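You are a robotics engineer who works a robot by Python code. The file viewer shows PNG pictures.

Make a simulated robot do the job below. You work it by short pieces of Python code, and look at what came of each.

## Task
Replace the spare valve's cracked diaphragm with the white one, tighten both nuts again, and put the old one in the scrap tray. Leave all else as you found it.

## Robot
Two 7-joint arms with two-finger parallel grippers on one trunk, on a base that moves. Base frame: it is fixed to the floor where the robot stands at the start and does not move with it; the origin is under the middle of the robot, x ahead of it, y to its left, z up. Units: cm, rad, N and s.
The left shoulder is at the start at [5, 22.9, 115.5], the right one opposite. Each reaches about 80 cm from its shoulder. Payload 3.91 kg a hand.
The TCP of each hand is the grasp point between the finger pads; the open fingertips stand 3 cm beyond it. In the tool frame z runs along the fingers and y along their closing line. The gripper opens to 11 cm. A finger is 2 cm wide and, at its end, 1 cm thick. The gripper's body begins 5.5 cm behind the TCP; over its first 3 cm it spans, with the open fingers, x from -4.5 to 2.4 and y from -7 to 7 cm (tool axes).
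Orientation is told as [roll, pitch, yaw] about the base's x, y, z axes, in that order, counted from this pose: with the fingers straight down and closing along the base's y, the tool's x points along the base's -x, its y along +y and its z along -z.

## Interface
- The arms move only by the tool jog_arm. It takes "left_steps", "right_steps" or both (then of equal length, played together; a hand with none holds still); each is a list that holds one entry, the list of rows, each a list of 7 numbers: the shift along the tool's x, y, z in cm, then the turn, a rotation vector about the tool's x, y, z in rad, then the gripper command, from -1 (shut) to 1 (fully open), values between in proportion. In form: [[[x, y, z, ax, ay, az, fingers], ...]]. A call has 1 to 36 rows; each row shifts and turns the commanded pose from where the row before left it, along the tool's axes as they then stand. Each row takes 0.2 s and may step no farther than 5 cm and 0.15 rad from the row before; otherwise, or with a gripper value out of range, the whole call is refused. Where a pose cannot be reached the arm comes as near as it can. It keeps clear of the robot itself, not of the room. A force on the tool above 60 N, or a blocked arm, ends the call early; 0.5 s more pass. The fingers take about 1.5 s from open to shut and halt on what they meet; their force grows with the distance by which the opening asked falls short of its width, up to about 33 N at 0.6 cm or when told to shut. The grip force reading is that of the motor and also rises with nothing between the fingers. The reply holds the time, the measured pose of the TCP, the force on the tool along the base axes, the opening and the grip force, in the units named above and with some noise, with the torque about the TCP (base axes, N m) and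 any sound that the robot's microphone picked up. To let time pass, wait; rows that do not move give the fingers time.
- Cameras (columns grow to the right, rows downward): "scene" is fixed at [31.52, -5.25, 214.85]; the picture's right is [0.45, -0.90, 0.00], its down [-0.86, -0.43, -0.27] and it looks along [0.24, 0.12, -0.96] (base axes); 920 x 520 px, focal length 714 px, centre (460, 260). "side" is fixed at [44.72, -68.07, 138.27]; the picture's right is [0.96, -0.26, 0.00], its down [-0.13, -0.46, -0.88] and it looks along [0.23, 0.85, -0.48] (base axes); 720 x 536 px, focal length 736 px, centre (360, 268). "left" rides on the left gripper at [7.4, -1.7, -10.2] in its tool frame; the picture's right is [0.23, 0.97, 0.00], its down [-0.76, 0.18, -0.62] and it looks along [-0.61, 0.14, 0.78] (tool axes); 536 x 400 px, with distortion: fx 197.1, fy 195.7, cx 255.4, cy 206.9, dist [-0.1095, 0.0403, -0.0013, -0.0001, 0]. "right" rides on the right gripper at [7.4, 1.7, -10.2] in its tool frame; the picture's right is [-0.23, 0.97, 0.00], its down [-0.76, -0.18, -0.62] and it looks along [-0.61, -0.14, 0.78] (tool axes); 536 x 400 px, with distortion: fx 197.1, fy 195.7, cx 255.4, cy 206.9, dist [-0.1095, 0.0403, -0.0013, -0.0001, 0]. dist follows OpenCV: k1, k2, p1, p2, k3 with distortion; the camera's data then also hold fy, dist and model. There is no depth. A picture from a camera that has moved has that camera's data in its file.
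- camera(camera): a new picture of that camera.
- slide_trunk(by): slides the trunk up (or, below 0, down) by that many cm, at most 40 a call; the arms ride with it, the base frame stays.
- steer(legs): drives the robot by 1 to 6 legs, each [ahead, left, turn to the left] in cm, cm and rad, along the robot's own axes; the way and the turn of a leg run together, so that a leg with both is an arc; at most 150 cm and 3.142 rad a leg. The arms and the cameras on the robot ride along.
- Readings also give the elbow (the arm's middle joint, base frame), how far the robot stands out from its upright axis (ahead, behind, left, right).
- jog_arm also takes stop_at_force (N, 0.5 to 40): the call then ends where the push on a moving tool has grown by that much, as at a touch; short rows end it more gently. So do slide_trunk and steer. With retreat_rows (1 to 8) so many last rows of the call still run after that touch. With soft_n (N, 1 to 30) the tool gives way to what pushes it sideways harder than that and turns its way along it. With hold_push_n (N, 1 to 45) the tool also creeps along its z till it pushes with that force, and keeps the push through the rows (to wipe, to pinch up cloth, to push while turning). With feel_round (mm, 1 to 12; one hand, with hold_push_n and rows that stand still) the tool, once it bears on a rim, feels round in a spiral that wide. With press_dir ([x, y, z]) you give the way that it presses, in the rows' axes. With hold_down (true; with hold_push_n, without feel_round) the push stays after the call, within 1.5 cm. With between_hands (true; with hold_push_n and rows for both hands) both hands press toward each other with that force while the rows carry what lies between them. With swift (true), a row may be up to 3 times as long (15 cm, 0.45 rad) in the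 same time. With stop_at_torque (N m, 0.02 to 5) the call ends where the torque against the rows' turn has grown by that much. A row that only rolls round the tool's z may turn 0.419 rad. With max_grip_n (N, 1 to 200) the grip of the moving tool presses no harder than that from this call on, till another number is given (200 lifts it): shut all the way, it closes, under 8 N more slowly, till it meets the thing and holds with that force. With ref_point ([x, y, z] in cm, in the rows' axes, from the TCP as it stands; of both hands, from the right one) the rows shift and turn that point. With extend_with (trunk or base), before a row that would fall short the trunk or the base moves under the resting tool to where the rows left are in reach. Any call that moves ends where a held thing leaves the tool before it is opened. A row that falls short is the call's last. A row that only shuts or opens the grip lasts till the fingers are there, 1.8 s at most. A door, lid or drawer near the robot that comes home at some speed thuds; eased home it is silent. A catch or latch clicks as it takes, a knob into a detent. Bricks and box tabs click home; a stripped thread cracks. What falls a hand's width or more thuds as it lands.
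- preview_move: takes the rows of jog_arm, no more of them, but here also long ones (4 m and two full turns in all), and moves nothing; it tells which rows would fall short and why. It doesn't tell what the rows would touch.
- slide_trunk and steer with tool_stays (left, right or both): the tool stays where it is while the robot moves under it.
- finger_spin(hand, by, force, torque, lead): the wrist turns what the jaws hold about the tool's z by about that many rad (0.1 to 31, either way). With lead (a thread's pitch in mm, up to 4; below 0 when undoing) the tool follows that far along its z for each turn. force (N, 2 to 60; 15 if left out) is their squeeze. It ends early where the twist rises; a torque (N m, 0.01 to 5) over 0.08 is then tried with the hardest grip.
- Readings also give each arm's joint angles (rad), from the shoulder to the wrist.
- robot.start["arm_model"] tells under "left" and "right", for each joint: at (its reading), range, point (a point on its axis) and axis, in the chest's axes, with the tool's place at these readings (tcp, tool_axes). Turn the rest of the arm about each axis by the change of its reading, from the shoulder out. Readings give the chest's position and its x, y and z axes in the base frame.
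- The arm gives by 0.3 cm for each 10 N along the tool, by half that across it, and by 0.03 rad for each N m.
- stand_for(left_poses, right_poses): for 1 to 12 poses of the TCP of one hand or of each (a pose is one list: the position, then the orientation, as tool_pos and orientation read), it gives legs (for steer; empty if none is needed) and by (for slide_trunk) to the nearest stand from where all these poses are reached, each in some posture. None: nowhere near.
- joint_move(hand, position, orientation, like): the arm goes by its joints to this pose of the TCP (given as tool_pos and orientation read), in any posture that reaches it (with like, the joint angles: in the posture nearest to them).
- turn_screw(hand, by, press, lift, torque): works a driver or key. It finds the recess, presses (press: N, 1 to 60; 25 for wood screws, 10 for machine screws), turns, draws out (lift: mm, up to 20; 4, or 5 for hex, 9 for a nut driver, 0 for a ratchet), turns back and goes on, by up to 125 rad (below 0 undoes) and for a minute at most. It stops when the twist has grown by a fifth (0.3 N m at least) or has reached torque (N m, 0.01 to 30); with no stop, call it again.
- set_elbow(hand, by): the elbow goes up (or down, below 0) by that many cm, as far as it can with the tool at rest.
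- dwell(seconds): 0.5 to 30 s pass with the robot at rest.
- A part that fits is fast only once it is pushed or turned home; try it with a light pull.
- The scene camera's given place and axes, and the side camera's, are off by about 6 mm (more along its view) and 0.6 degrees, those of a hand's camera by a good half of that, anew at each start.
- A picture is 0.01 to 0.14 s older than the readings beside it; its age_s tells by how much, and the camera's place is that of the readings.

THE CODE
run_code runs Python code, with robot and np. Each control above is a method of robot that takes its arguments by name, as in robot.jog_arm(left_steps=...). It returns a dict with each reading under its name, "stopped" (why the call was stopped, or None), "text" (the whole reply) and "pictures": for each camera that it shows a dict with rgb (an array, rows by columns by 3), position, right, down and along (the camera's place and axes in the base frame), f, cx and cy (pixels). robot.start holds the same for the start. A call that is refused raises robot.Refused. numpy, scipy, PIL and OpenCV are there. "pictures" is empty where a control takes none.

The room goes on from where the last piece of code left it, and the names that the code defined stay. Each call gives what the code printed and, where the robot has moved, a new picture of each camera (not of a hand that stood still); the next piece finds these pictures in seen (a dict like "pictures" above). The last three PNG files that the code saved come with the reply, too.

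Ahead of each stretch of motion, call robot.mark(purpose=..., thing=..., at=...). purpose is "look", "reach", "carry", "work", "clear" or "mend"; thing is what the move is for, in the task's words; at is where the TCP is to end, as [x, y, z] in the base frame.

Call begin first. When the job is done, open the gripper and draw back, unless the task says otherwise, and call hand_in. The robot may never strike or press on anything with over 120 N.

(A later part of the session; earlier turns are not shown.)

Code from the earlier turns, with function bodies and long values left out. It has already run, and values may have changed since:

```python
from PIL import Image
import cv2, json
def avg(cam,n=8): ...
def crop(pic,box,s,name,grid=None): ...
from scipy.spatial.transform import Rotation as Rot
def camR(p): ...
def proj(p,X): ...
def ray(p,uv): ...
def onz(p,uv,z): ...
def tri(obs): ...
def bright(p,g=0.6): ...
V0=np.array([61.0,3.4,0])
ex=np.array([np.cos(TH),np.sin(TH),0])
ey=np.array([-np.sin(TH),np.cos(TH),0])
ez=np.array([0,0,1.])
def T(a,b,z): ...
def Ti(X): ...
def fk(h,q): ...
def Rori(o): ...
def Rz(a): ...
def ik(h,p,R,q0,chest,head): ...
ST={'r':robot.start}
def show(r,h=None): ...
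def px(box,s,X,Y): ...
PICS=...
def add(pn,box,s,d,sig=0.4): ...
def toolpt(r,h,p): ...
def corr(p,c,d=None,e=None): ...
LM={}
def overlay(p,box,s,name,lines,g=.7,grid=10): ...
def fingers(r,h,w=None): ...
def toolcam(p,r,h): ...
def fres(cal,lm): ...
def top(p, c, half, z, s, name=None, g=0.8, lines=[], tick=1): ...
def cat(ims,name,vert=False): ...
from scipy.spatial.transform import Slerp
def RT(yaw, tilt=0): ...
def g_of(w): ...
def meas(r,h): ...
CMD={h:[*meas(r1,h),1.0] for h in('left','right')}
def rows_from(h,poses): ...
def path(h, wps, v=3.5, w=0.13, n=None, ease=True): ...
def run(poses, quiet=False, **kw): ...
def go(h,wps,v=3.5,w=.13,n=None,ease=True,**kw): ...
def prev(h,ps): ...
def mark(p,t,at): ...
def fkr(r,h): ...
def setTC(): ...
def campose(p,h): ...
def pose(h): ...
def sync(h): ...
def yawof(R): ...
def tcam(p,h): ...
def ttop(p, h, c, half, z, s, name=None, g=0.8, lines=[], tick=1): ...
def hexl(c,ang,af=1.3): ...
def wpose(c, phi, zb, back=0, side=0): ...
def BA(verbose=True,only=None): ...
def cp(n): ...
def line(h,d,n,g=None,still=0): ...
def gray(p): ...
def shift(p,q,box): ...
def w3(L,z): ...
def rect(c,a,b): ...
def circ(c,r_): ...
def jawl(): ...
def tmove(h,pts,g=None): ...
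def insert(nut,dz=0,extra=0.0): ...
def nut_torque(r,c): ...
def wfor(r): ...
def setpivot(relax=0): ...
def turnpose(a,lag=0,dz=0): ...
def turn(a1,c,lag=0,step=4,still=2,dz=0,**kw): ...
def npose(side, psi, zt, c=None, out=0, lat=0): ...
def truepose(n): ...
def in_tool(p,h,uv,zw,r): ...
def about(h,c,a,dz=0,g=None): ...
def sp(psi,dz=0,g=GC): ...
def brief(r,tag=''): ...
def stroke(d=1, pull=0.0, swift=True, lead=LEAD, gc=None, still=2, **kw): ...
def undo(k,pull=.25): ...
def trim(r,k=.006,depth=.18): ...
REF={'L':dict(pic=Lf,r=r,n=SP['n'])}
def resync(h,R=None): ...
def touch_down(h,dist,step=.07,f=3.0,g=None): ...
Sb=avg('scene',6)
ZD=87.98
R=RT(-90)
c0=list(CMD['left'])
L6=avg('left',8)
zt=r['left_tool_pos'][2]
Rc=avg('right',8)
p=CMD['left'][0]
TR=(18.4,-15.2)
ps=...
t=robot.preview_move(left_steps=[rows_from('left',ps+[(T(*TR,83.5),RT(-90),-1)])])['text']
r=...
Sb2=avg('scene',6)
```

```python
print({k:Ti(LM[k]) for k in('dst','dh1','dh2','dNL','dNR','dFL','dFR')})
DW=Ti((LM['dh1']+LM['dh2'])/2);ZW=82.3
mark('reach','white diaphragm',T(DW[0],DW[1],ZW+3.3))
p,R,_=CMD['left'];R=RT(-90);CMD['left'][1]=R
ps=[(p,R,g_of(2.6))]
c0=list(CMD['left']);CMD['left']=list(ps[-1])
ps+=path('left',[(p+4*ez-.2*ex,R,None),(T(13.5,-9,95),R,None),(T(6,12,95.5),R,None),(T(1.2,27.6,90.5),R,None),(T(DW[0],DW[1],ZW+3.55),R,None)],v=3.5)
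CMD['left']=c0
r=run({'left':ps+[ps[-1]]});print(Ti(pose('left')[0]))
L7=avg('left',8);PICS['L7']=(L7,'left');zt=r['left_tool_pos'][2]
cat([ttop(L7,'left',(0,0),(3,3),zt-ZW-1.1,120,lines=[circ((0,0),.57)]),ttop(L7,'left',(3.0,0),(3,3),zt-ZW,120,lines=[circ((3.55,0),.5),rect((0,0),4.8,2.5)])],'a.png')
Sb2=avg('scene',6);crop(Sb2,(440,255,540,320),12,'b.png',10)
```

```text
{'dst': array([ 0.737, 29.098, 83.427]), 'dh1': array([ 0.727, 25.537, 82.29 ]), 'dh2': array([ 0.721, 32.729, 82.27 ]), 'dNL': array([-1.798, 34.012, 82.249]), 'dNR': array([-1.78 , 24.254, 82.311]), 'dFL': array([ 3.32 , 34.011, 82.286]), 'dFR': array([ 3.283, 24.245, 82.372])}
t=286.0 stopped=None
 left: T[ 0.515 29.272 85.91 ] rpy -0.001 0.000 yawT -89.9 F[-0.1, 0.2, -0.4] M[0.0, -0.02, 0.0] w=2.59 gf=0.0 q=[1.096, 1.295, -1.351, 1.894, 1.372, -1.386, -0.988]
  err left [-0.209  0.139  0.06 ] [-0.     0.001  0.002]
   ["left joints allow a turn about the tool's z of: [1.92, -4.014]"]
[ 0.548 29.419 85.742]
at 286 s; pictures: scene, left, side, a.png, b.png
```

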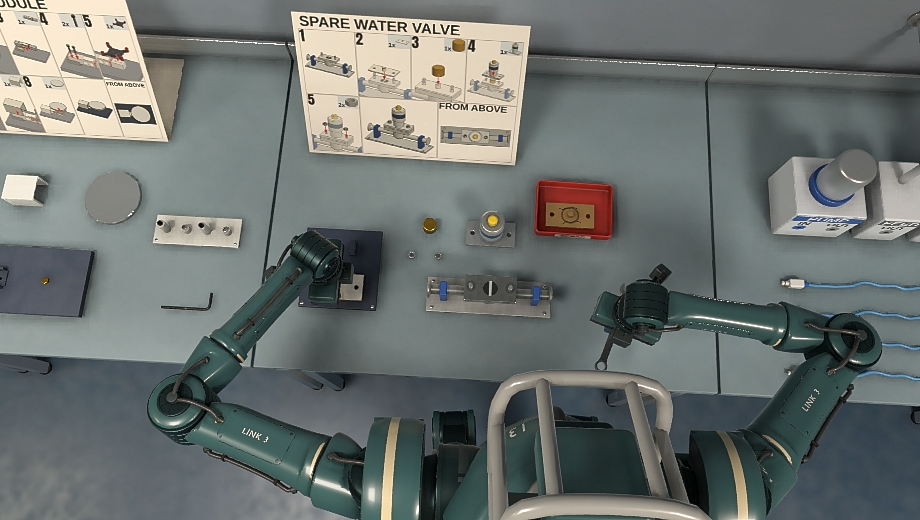

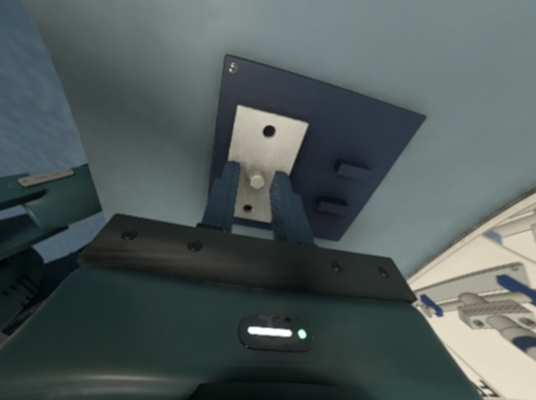

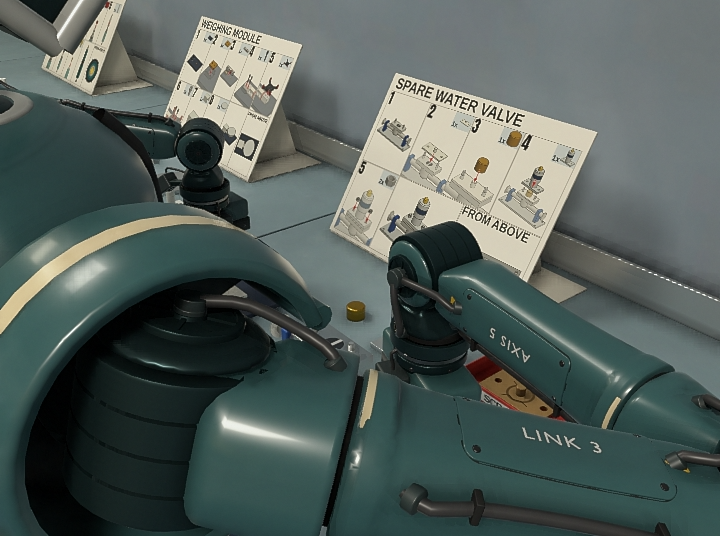

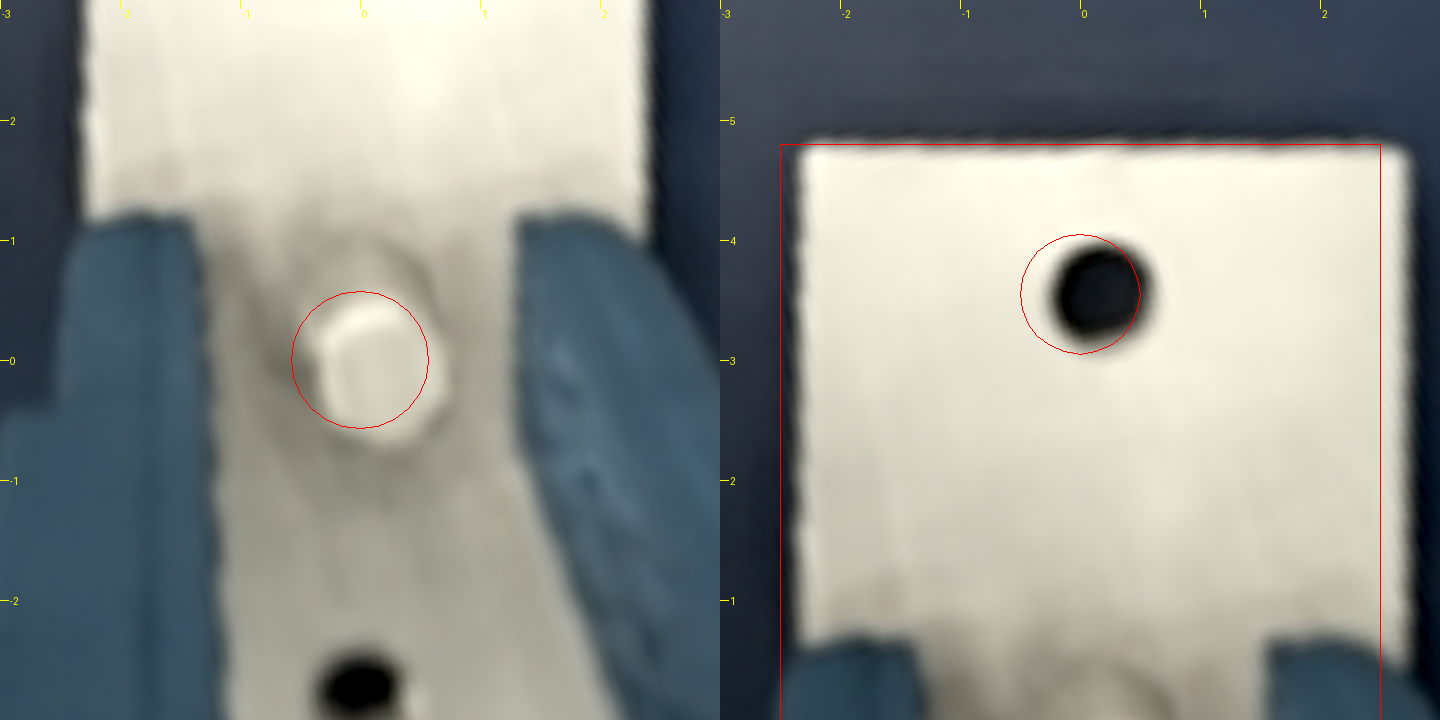

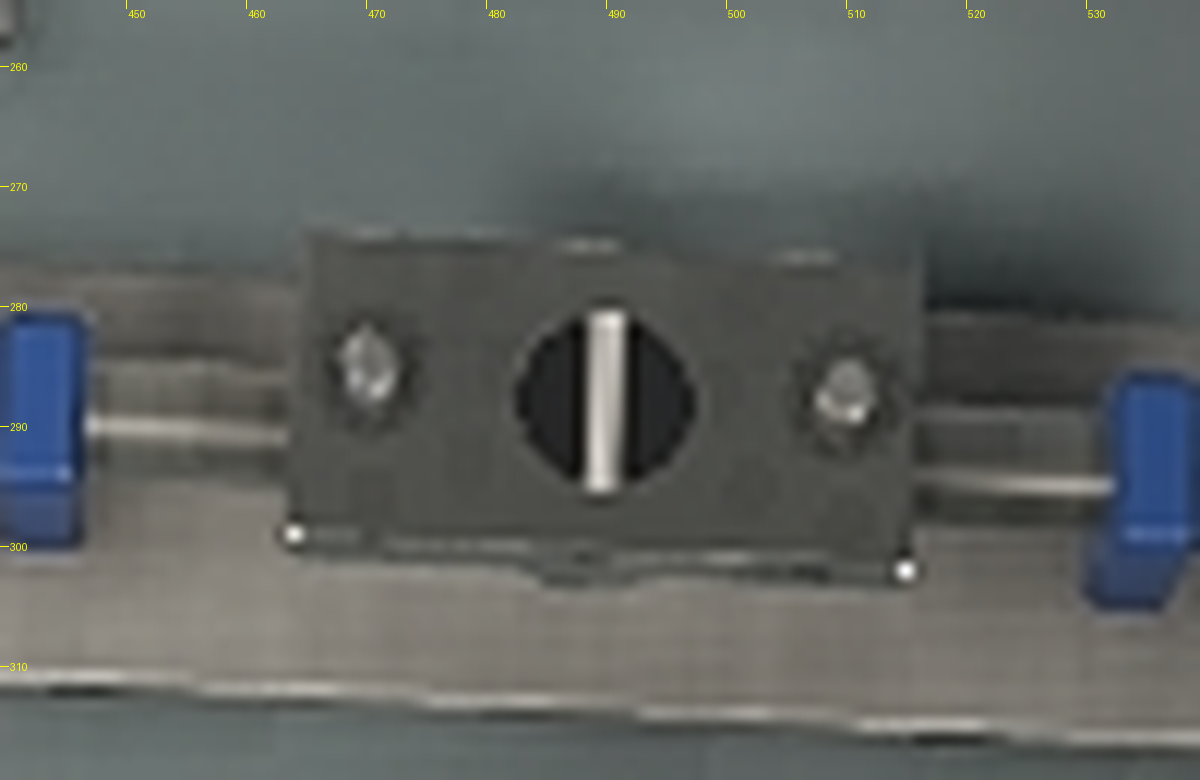

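```python
d=(.18,-.14,-.27)
r=run({'left':line('left',d,2,g_of(2.0),1)+line('left',d,1,-1,2)},max_grip_n=16)
Dw0=avg('left',8)
cat([ttop(W_,'left',(1,0),(5,3),3.3,110,lines=[circ((3.7,0),.5),rect((0.1,0),4.8,2.5)]) for W_ in(REF['D']['up'],Dw0)],'a.png')
```

```text
t=287.6 stopped=None
 left: T[ 0.842 29.021 85.72 ] rpy -0.001 -0.001 yawT -90.0 F[-0.5, -0.5, 0.8] M[0.0, -0.04, 0.01] w=1.09 gf=16.2 q=[1.093, 1.283, -1.353, 1.887, 1.368, -1.386, -0.983]
  err left [-0.062  0.028  0.14 ] [-0.001  0.001  0.001]
   ["left joints allow a turn about the tool's z of: [1.92, -4.014]"]
at 288 s; pictures: scene, left, side, a.png
```

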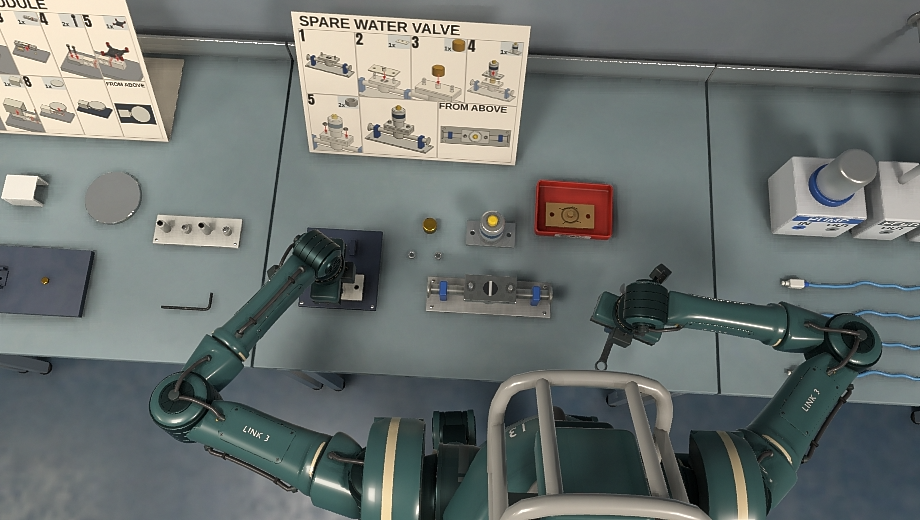

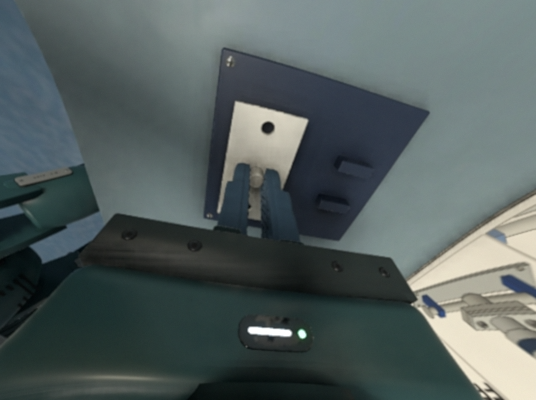

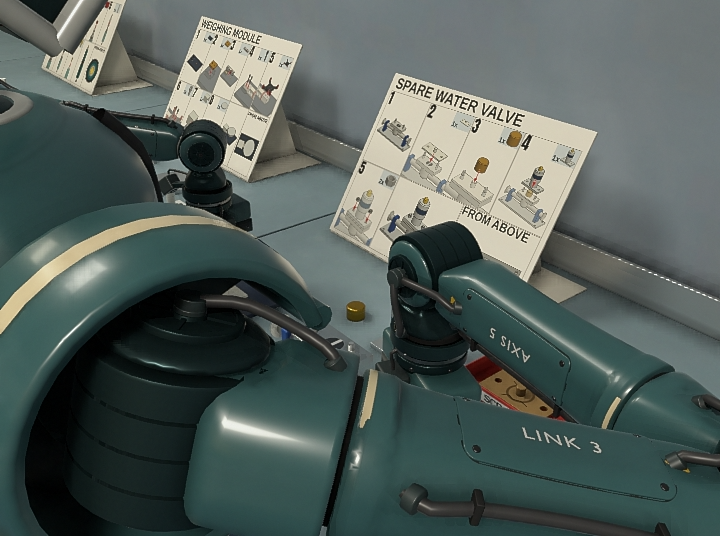

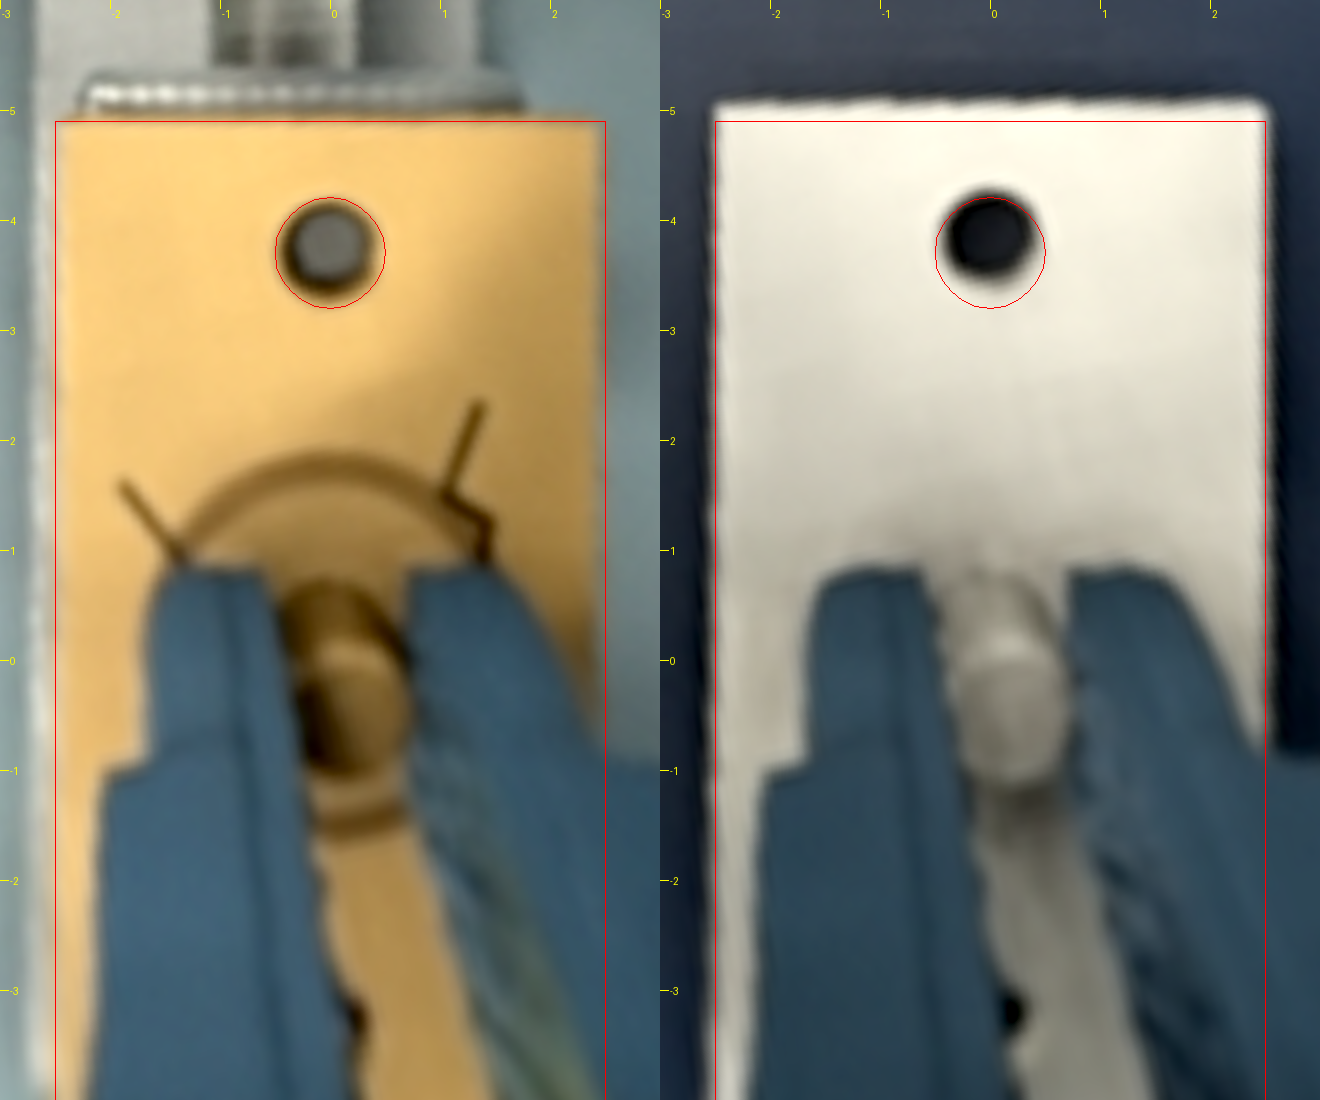

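```python
def rectify(q,c,half,z,s):
    a=np.arange(c[0]+half[0],c[0]-half[0],-1/s);b=np.arange(c[1]+half[1],c[1]-half[1],-1/s)
    A,B=np.meshgrid(a,b,indexing='ij');X=V0+A[...,None]*ex+B[...,None]*ey+z*ez
    uv=proj(q,X.reshape(-1,3)).reshape(A.shape+(2,)).astype(np.float32)
    return cv2.remap(q['rgb'].astype(np.float32),uv[...,0],uv[...,1],cv2.INTER_CUBIC,borderMode=cv2.BORDER_REPLICATE),a,b
ims=[]
for z in(85.8,86.3,86.8):
    ims.append(cat([top(q,(.75,9),(2.2,1.8),z,70) for q in(corr(L6,'left'),cp('L2'),cp('L1'),corr(Sb2,'scene'),corr(REF['B']['up2'],'left'))],'t.png'))
cat(ims,'a.png',True)
```

```text
at 288 s; pictures: t.png, a.png
```

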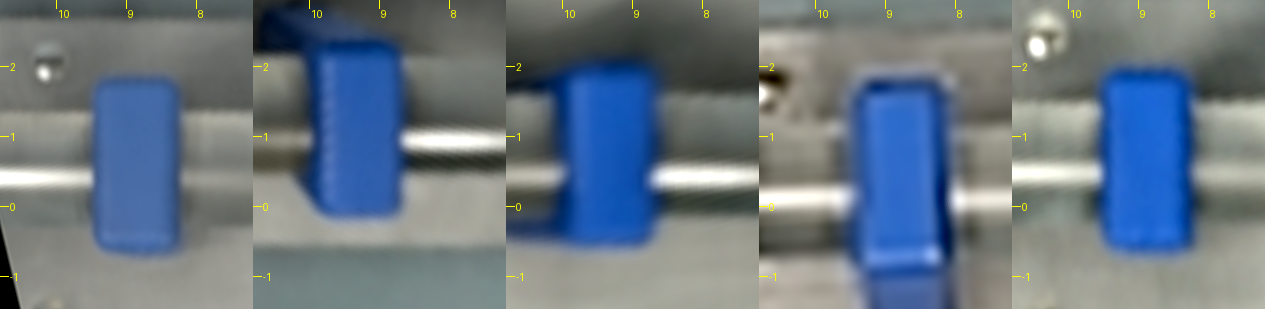

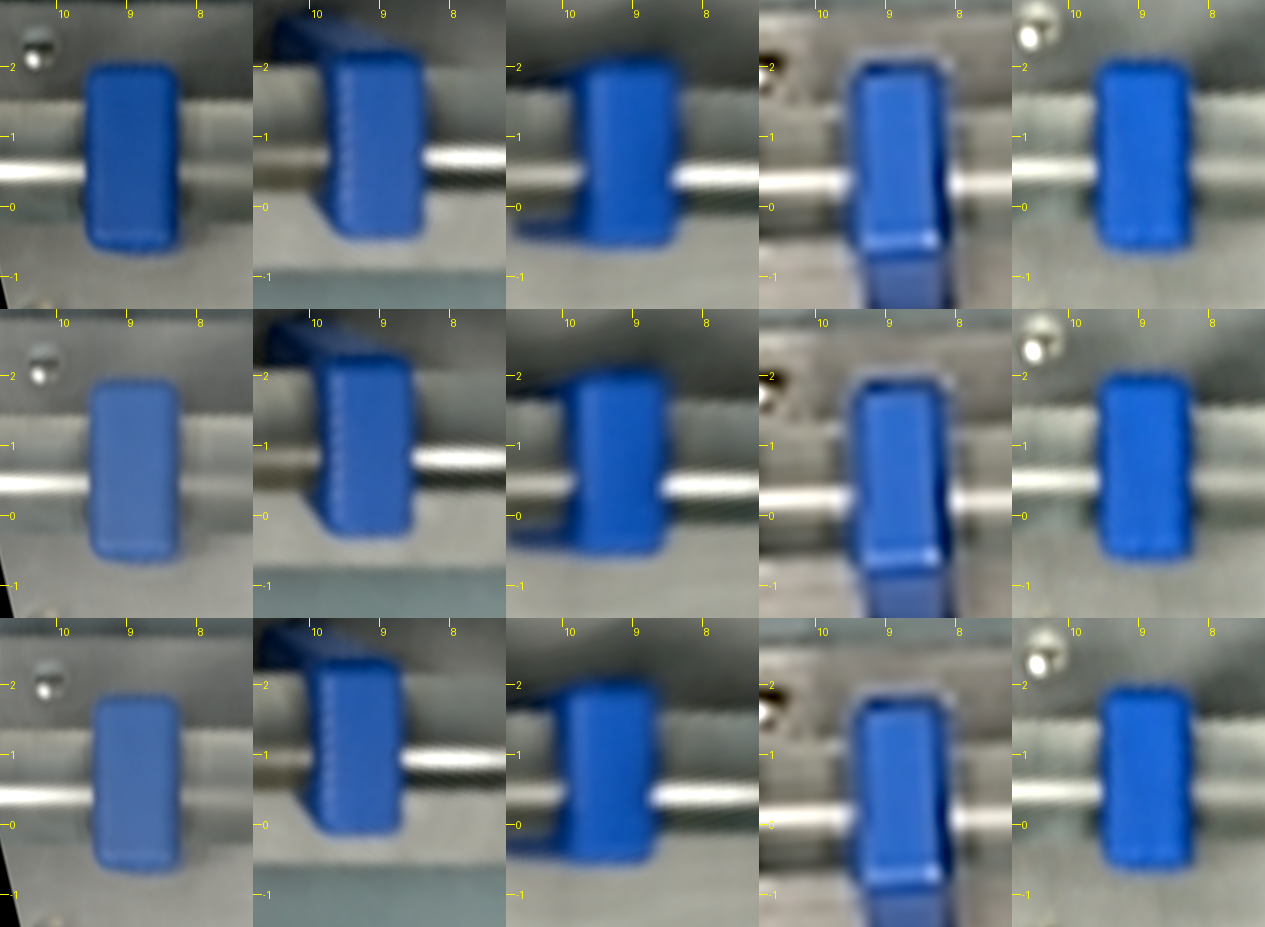

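```python
ZB=85.7;BC=(.75,8.93)
def posed(p,r,h='left'):
    a1,R1_=campose(p,h);a2,R2_=meas(r,h);a=(a1+a2)/2;R=Slerp([0,1],Rot.from_matrix([R1_,R2_]))(.5).as_matrix()
    return a,R
def camat(p,a,R,h='left'):
    t=tcam(p,h);q=dict(t);q['position']=a+R@t['position']
    for k in('right','down','along'): q[k]=R@t[k]
    return q
def bluefeat(q):
    im,a,b=rectify(q,BC,(2.1,1.4),ZB,40);f=(im[...,2]-im[...,0])/(im.sum(-1)+30)
    f=np.clip((f-np.percentile(f,25))/(np.percentile(f,88)-np.percentile(f,25)),0,1);return np.clip((f-.2)/.6,0,1).astype(np.float32),a,b
def bluecentre(q):
    f,a,b=bluefeat(q);m=f.sum();c=np.array([(f.sum(1)@a)/m,(f.sum(0)@b)/m])
    # half-height edges through the middle: far (+ex) edge and both ey edges
    i=np.argmin(abs(a-c[0]));j=np.argmin(abs(b-c[1]))
    row=f[i-25:i+25].mean(0);col=f[:,j-10:j+10].mean(1)
    left=b[j]+(row[:j].sum())/40;right=b[j]-(row[j:].sum())/40;far=a[i]+col[:i].sum()/40;near=a[i]-col[i:].sum()/40
    return np.array([far,near,left,right])
def loc(p,r,verbose=False):
    a,R=posed(p,r);e=bluecentre(camat(p,a,R));d=np.array([2.03-e[0],9.56-e[2]])
    if verbose: print('edges',e,'corr',d)
    return a+d[0]*ex+d[1]*ey,R
tests=[(REF['B']['seated'],REF['B']['r']),(REF['C']['seated'],REF['C']['r']),(REF['C']['up'],REF['C']['rup']),(REF['D']['seated'],REF['D']['r'])]
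ims=[];ims2=[]
for p,rr in tests:
    a,R=loc(p,rr,True);print(Ti(a),Ti(rr['left_tool_pos']));q=camat(p,a,R)
    ims.append(top(q,(.75,3.7),(1.2,1.2),89.4,150,lines=[circ((.75,3.72),.4)],tick=.5));ims2.append(top(q,(.75,-3.4),(1.2,1.2),89.4,150,lines=[circ((.75,-3.42),.4)],tick=.5))
cat([cat(ims,'t.png'),cat(ims2,'t.png')],'a.png',True)
```

```text
edges [ 2.101 -0.636  9.584  8.237] corr [-0.071 -0.024]
[ 0.671  0.231 95.213] [ 0.768  0.211 95.23 ]
edges [ 2.061 -0.675  9.524  8.177] corr [-0.031  0.036]
[ 0.838  0.187 91.545] [ 0.876  0.11  91.53 ]
edges [ 2.011 -0.705  9.601  8.262] corr [ 0.019 -0.041]
[ 0.92   0.345 93.087] [ 0.931  0.435 93.04 ]
edges [ 2.066 -0.66   9.573  8.241] corr [-0.036 -0.013]
[ 0.737  0.24  91.259] [ 0.818  0.277 91.31 ]
at 288 s; pictures: t.png, a.png
```

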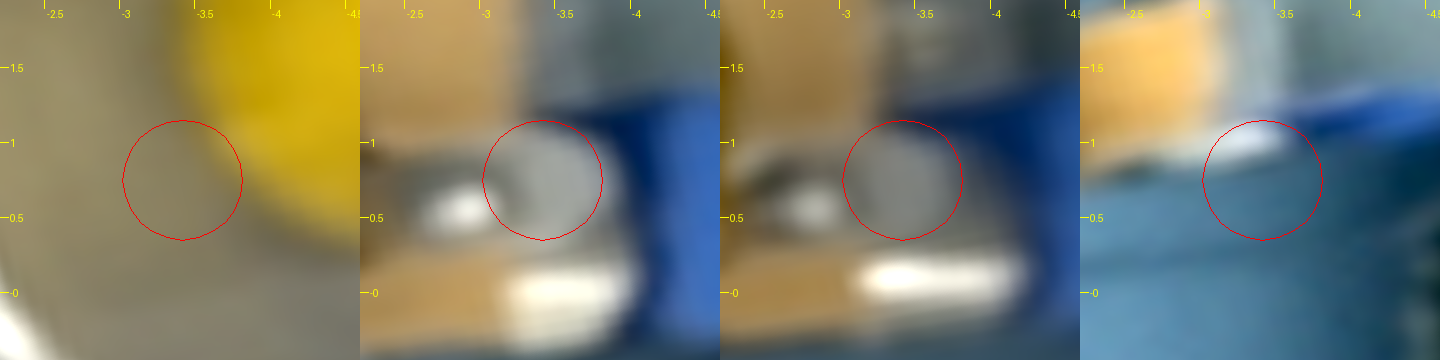

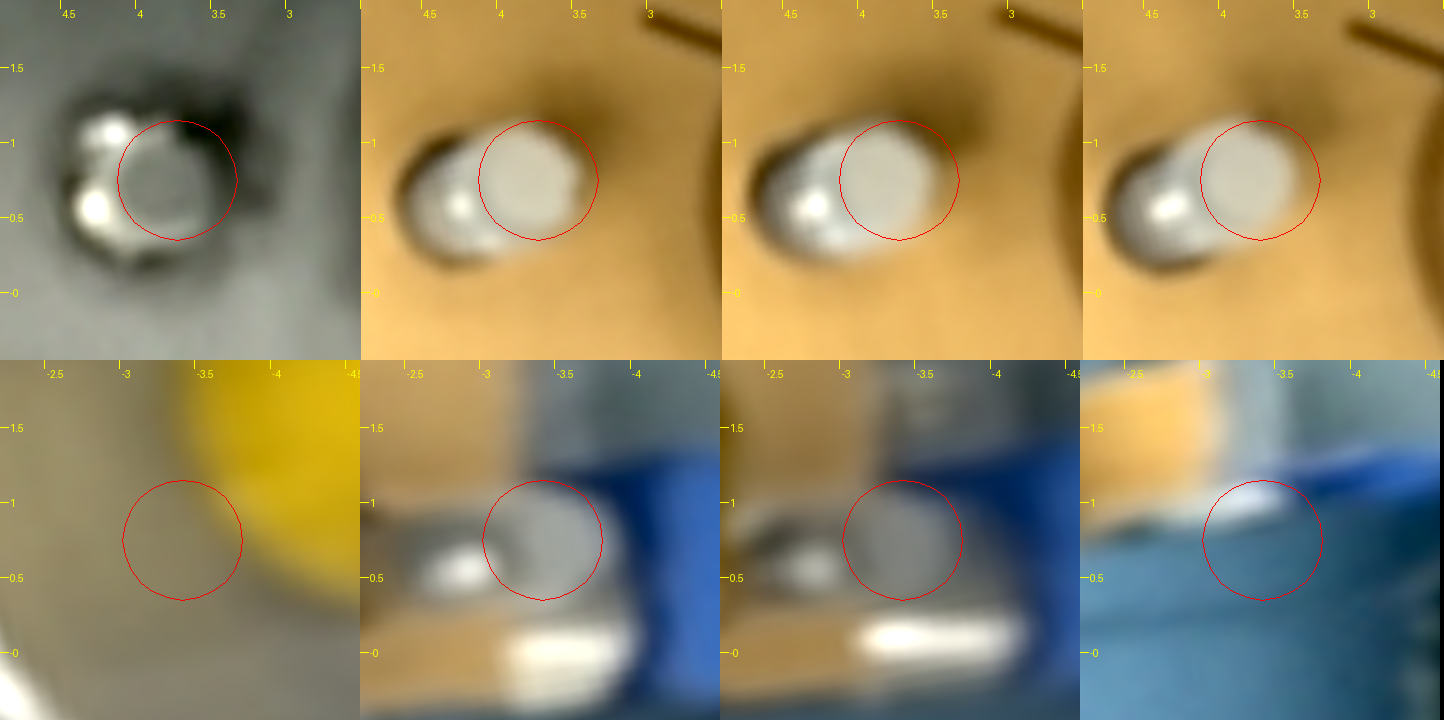

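```python
SL=np.array([.735,3.85]);SR=np.array([.745,-3.35]);ZS=89.53
mark('carry','white diaphragm onto the valve',T(.735,.03,91.3))
resync('left',RT(-90));p=CMD['left'][0]
ps=path('left',[(p+2.5*ez,None,-1),(T(.8,23,93.5),None,-1),(T(.75,4,94.6),None,-1),(T(.74,.05,93.7),None,-1)],v=2.8)
r=run({'left':ps+[ps[-1]]})
def look(n=6):
    p=avg('left',n);a,R=loc(p,ST['r']);return p,a,R
def pts_tool(a,R,c,z): return R.T@(T(c[0],c[1],z)-a)
Dw1,a,R=look();print('tcp',Ti(a),'yaw',yawof(R),'studs in tool',pts_tool(a,R,SL,ZS),pts_tool(a,R,SR,ZS))
Rc=avg('right',6)
cat([ttop(Dw1,'left',(1,0),(5,3),3.35,110,lines=[circ((3.83,0),.5),rect((0.23,0),4.8,2.5)]),Image.fromarray(bright(Rc,.9)).crop((0,180,110,300)).resize((1008,1100),Image.LANCZOS)],'a.png')
```

```text
t=290.8 stopped=None
 left: T[ 0.637 -0.015 93.8  ] rpy -0.003 0.001 yawT -90.0 F[-0.7, 0.3, -0.1] M[0.01, 0.01, 0.02] w=1.09 gf=15.2 q=[1.33, 0.531, -1.374, 1.96, 1.407, -1.719, -0.194]
  err left [-0.103 -0.065  0.1  ] [-0.     0.003  0.001]
   ["left joints allow a turn about the tool's z of: [2.793, -3.142]"]
tcp [ 0.539  0.103 93.735] yaw -89.94998027387562 studs in tool [3.737 0.21  4.213] [-3.463  0.214  4.196]
at 291 s; pictures: scene, left, side, a.png
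```

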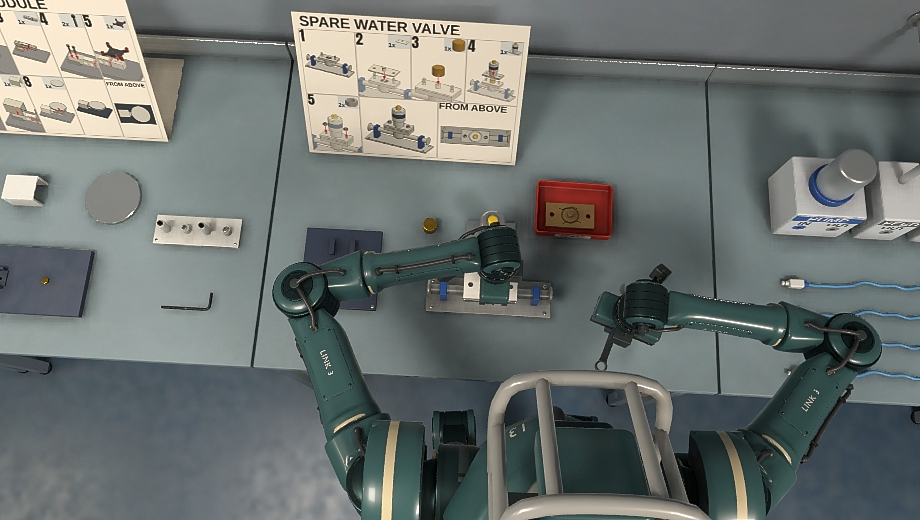

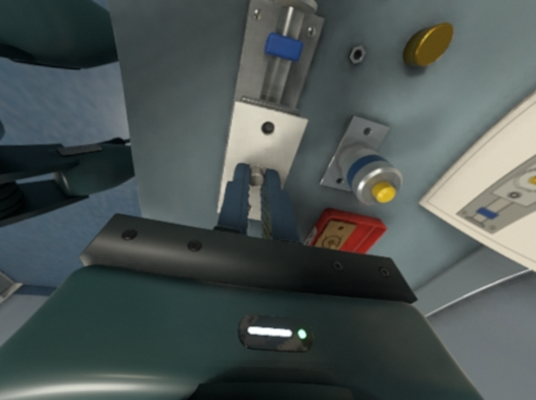

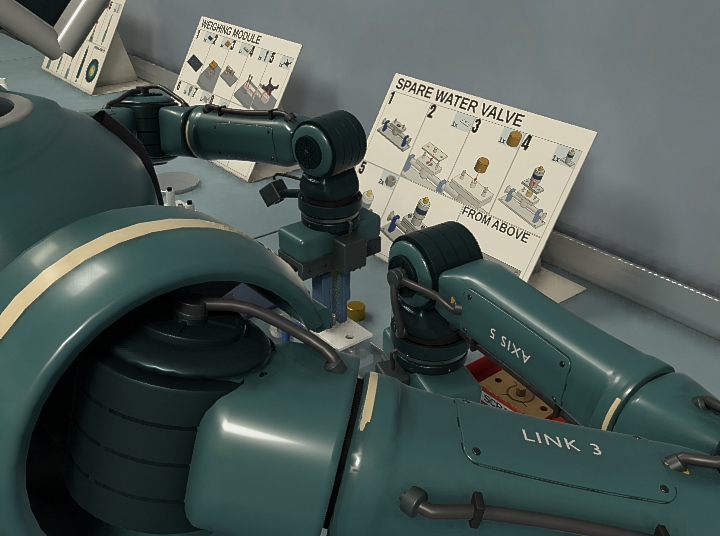

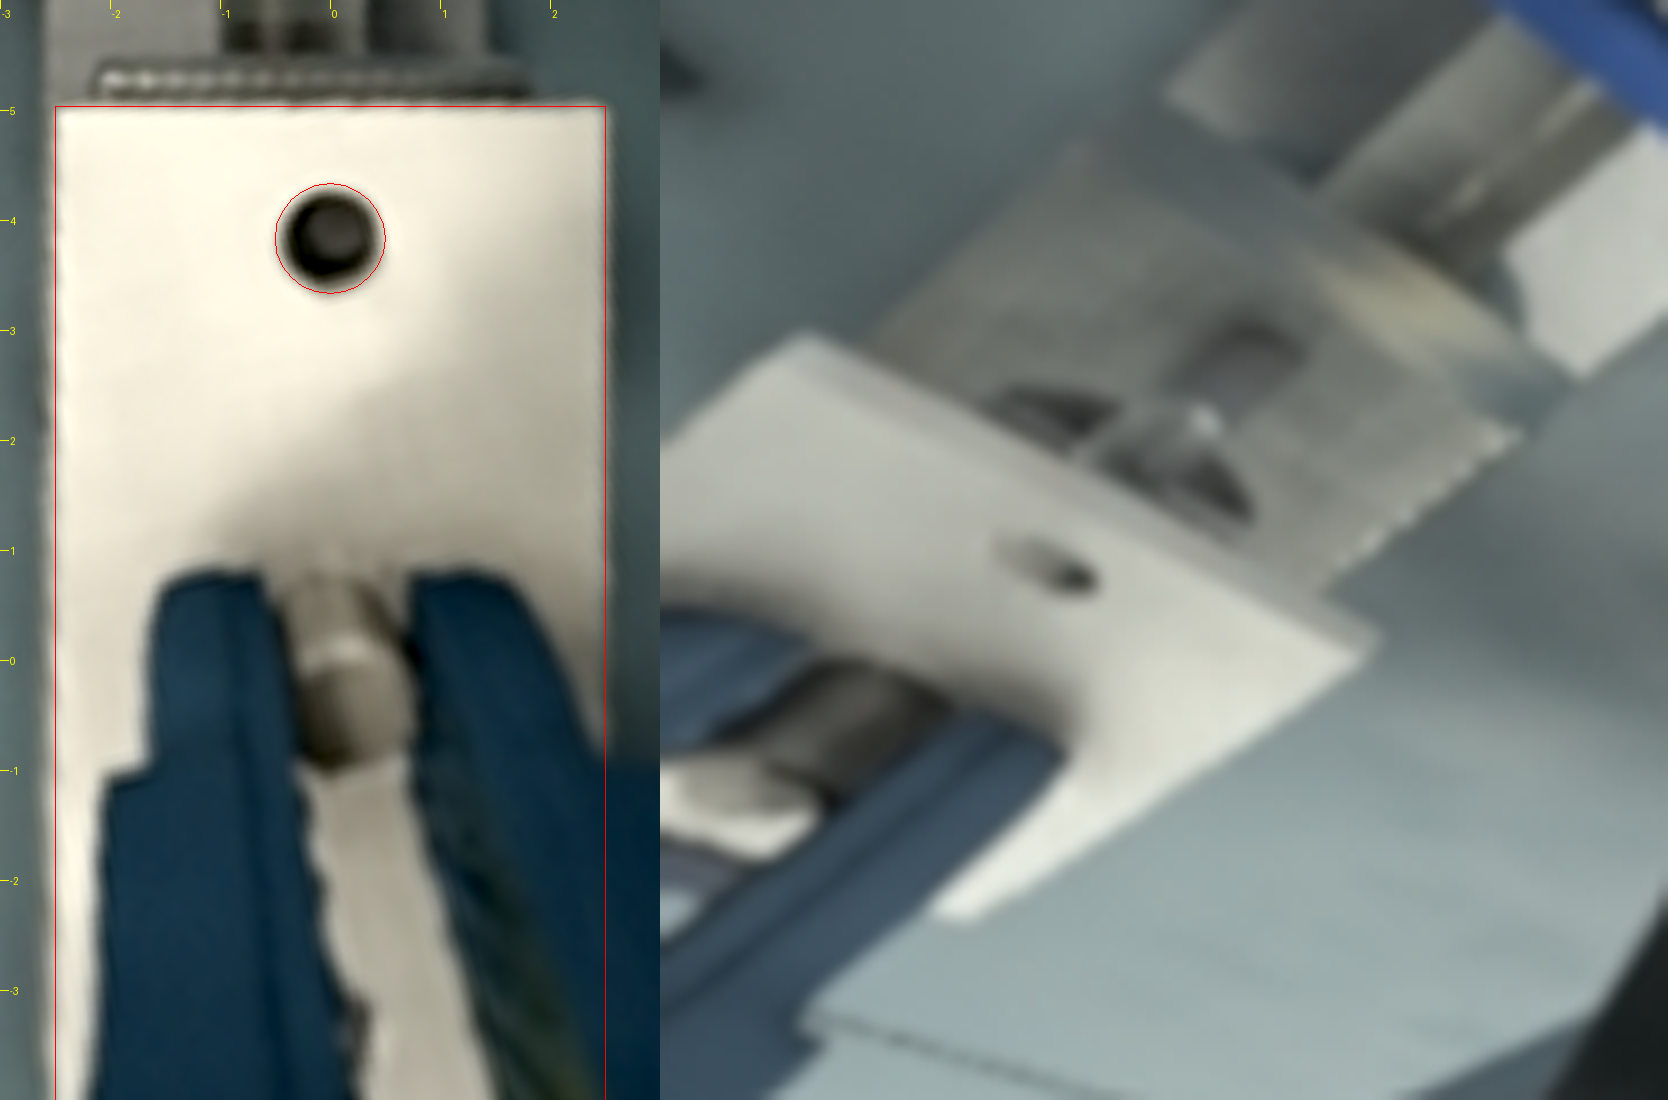

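```python
def servo(hole,c,z,zgoal,tol=.05,it=3,gain=.85):
    for i in range(it+1):
        p,a,R=look();e=pts_tool(a,R,c,z)[:2]-np.array(hole[:2])
        print('tcp',Ti(a),'err tool',e,'yaw',round(yawof(R),2))
        if (np.linalg.norm(e)<tol and abs(a[2]-zgoal)<.2) or i==it: return p,a,R,e
        d=R@np.r_[gain*e,0];dz=zgoal-a[2] if abs(a[2]-zgoal)>.15 else 0
        r=run({'left':line('left',(d@ex,d@ey,dz),2,still=1)},quiet=True,stop_at_force=4)
        if r['stopped']: print(r['stopped']);return p,a,R,e
p,a,R,e=servo((3.83,0),SL,ZS,93.45,tol=.06,it=2)
```

```text
tcp [ 0.539  0.104 93.735] err tool [-0.094  0.21 ] yaw -89.95
tcp [ 0.707 -0.015 93.501] err tool [0.035 0.041] yaw -89.91
at 292 s; pictures: scene, side
```

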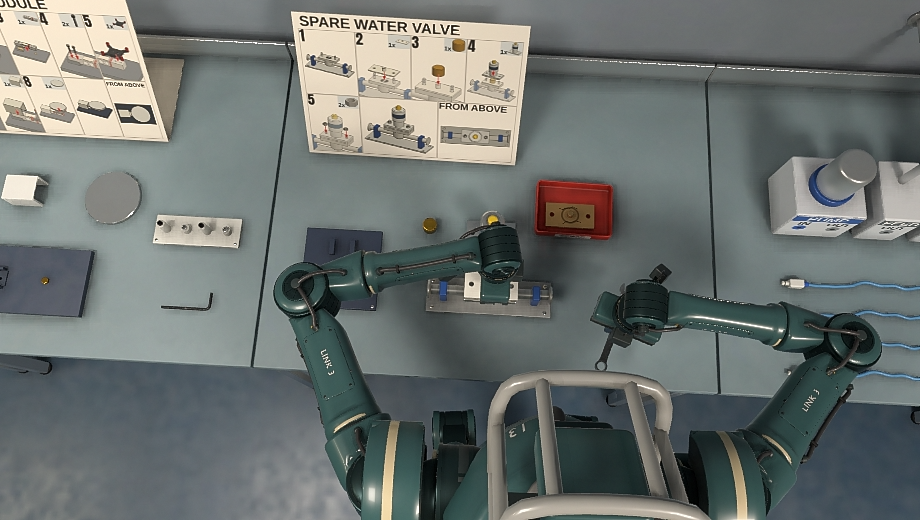

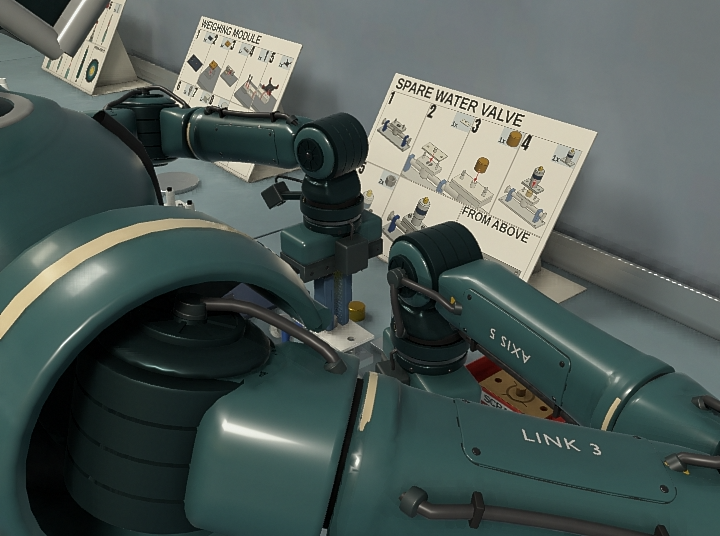

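```python
ps=line('left',(.03,.03,-.9),6);c0=list(CMD['left']);CMD['left']=list(ps[-1]);ps+=line('left',(0,0,-1.0),4);CMD['left']=list(ps[-1]);ps+=line('left',(0,0,-.6),5);CMD['left']=c0
r=run({'left':ps},stop_at_force=3.5)
p,a,R=look();print(Ti(a),pts_tool(a,R,SL,ZS));Rc=avg('right',6)
cat([ttop(p,'left',(1,0),(5,3),3.35,110,lines=[circ((3.83,0),.5),rect((0.23,0),4.8,2.5)]),Image.fromarray(bright(Rc,.9)).crop((0,180,110,300)).resize((1008,1100),Image.LANCZOS)],'a.png')
```

```text
t=293.9 stopped=stopped in row 9 (left hand): the force on the tool changed by as much as was asked; the commanded pose now lies on the row's line, as far along as the tool got
 left: T[ 0.984 -0.068 92.33 ] rpy -0.003 0.001 yawT -90.0 F[-0.6, -0.6, 0.7] M[-0.01, 0.0, -0.02] w=1.09 gf=14.7 q=[1.306, 0.525, -1.391, 1.943, 1.374, -1.695, -0.208]
  err left [ 0.036 -0.069  1.415] [-0.     0.003  0.001]
   ["left joints allow a turn about the tool's z of: [2.793, -3.316]", "stopped in row 9 (left hand): the force on the tool changed by as much as was asked; the commanded pose now lies on the row's line, as far along as the tool got"]
[ 0.817 -0.027 92.281] [ 3.875 -0.075  2.755]
at 294 s; pictures: scene, left, side, a.png
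```

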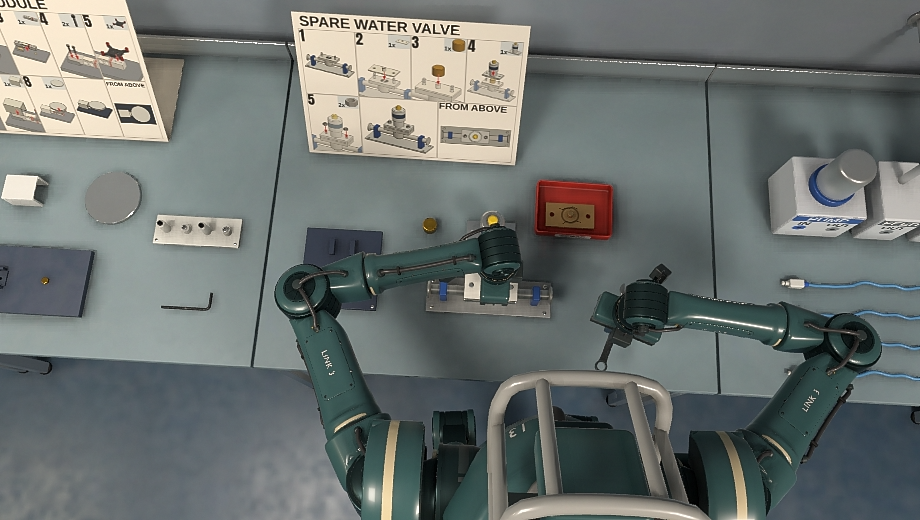

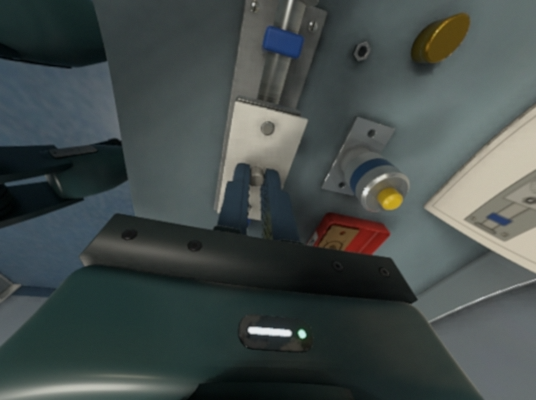

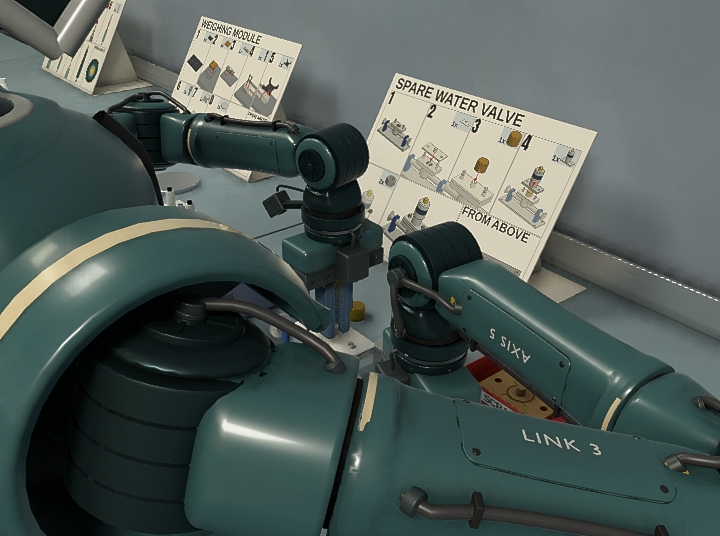

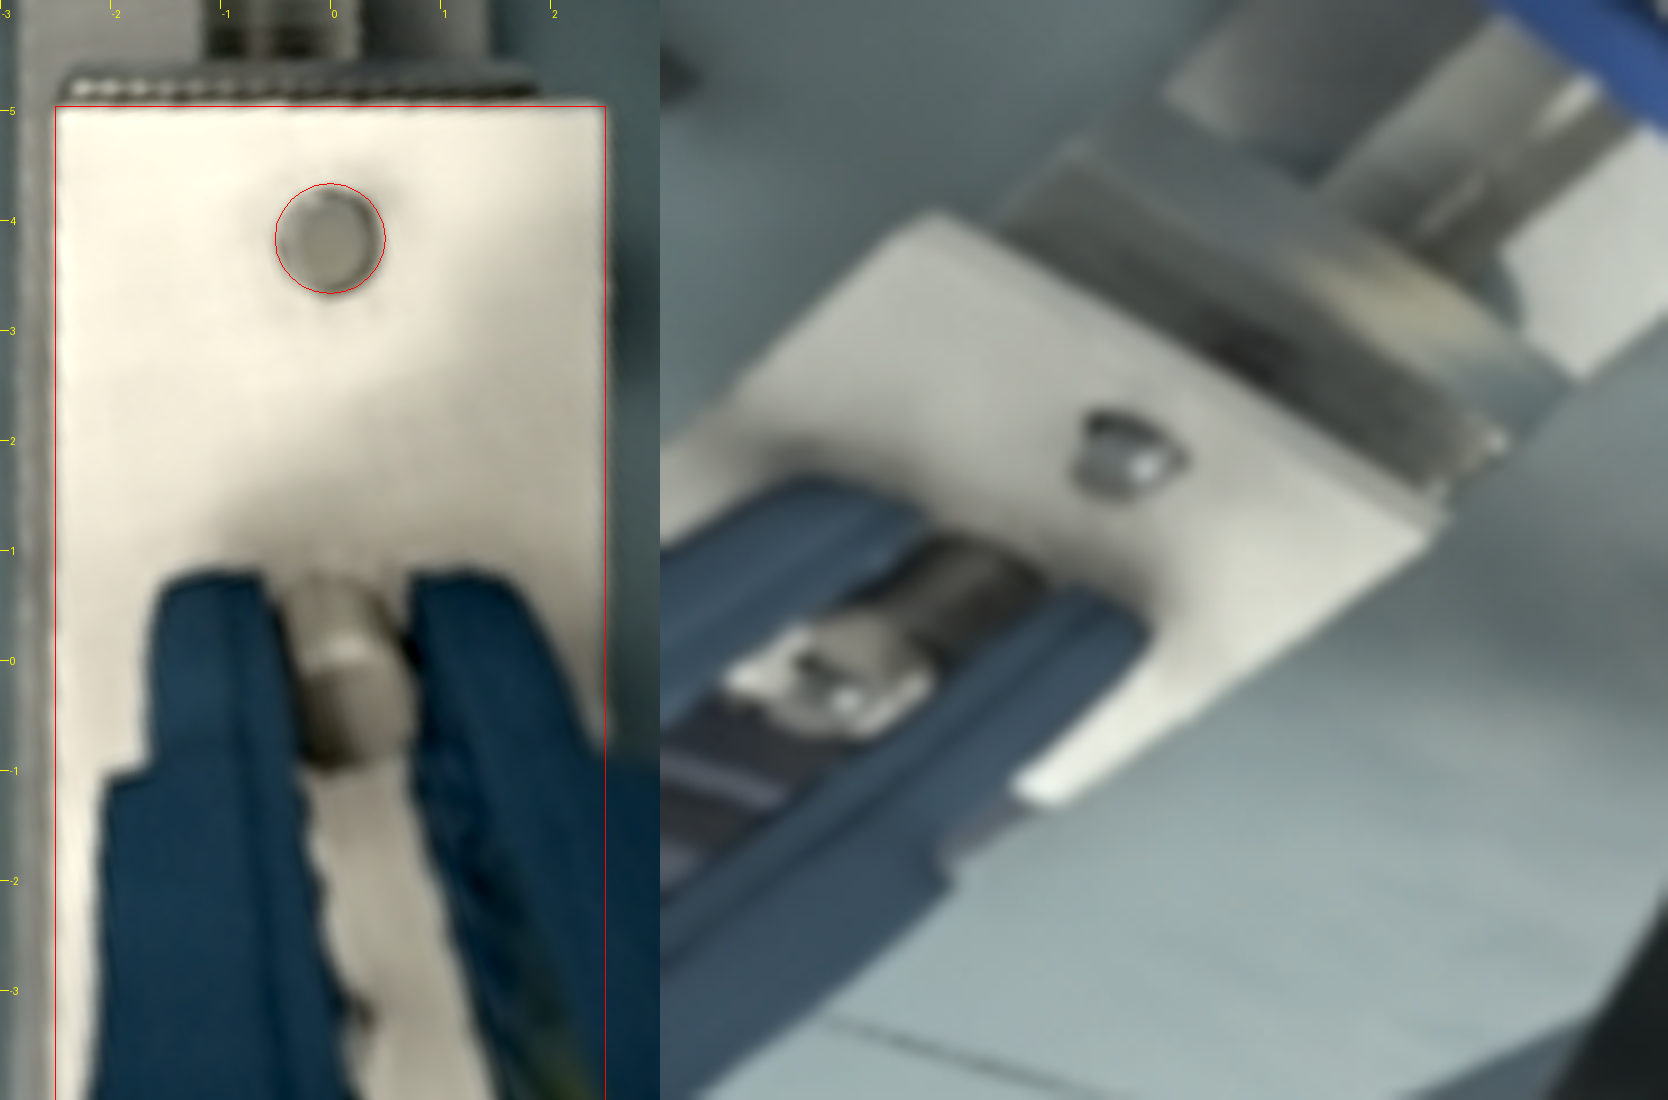

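```python
ps=line('left',(-.09,.04,.03),1,still=1);c0=list(CMD['left']);CMD['left']=list(ps[-1]);ps+=line('left',(0,0,-1.35),10);CMD['left']=c0
r=run({'left':ps},stop_at_force=4.5)
p,a,R=look();print(Ti(a),pts_tool(a,R,SL,ZS));Rc=avg('right',6)
cat([ttop(p,'left',(1,0),(5,3),3.35,110,lines=[circ((3.83,0),.5),rect((0.23,0),4.8,2.5)]),Image.fromarray(bright(Rc,.9)).crop((0,180,110,300)).resize((1008,1100),Image.LANCZOS)],'a.png')
```

```text
t=296.7 stopped=None
 left: T[ 0.829  0.076 91.13 ] rpy -0.001 -0.001 yawT -90.0 F[-0.1, -0.6, 2.0] M[0.0, -0.03, -0.02] w=1.09 gf=15.4 q=[1.285, 0.529, -1.405, 1.941, 1.347, -1.676, -0.211]
  err left [-0.065  0.104  0.12 ] [-0.001 -0.003 -0.   ]
   ["left joints allow a turn about the tool's z of: [2.793, -3.316]"]
[ 0.748 -0.006 91.09 ] [ 3.856 -0.009  1.561]
at 297 s; pictures: scene, left, side, a.png
```

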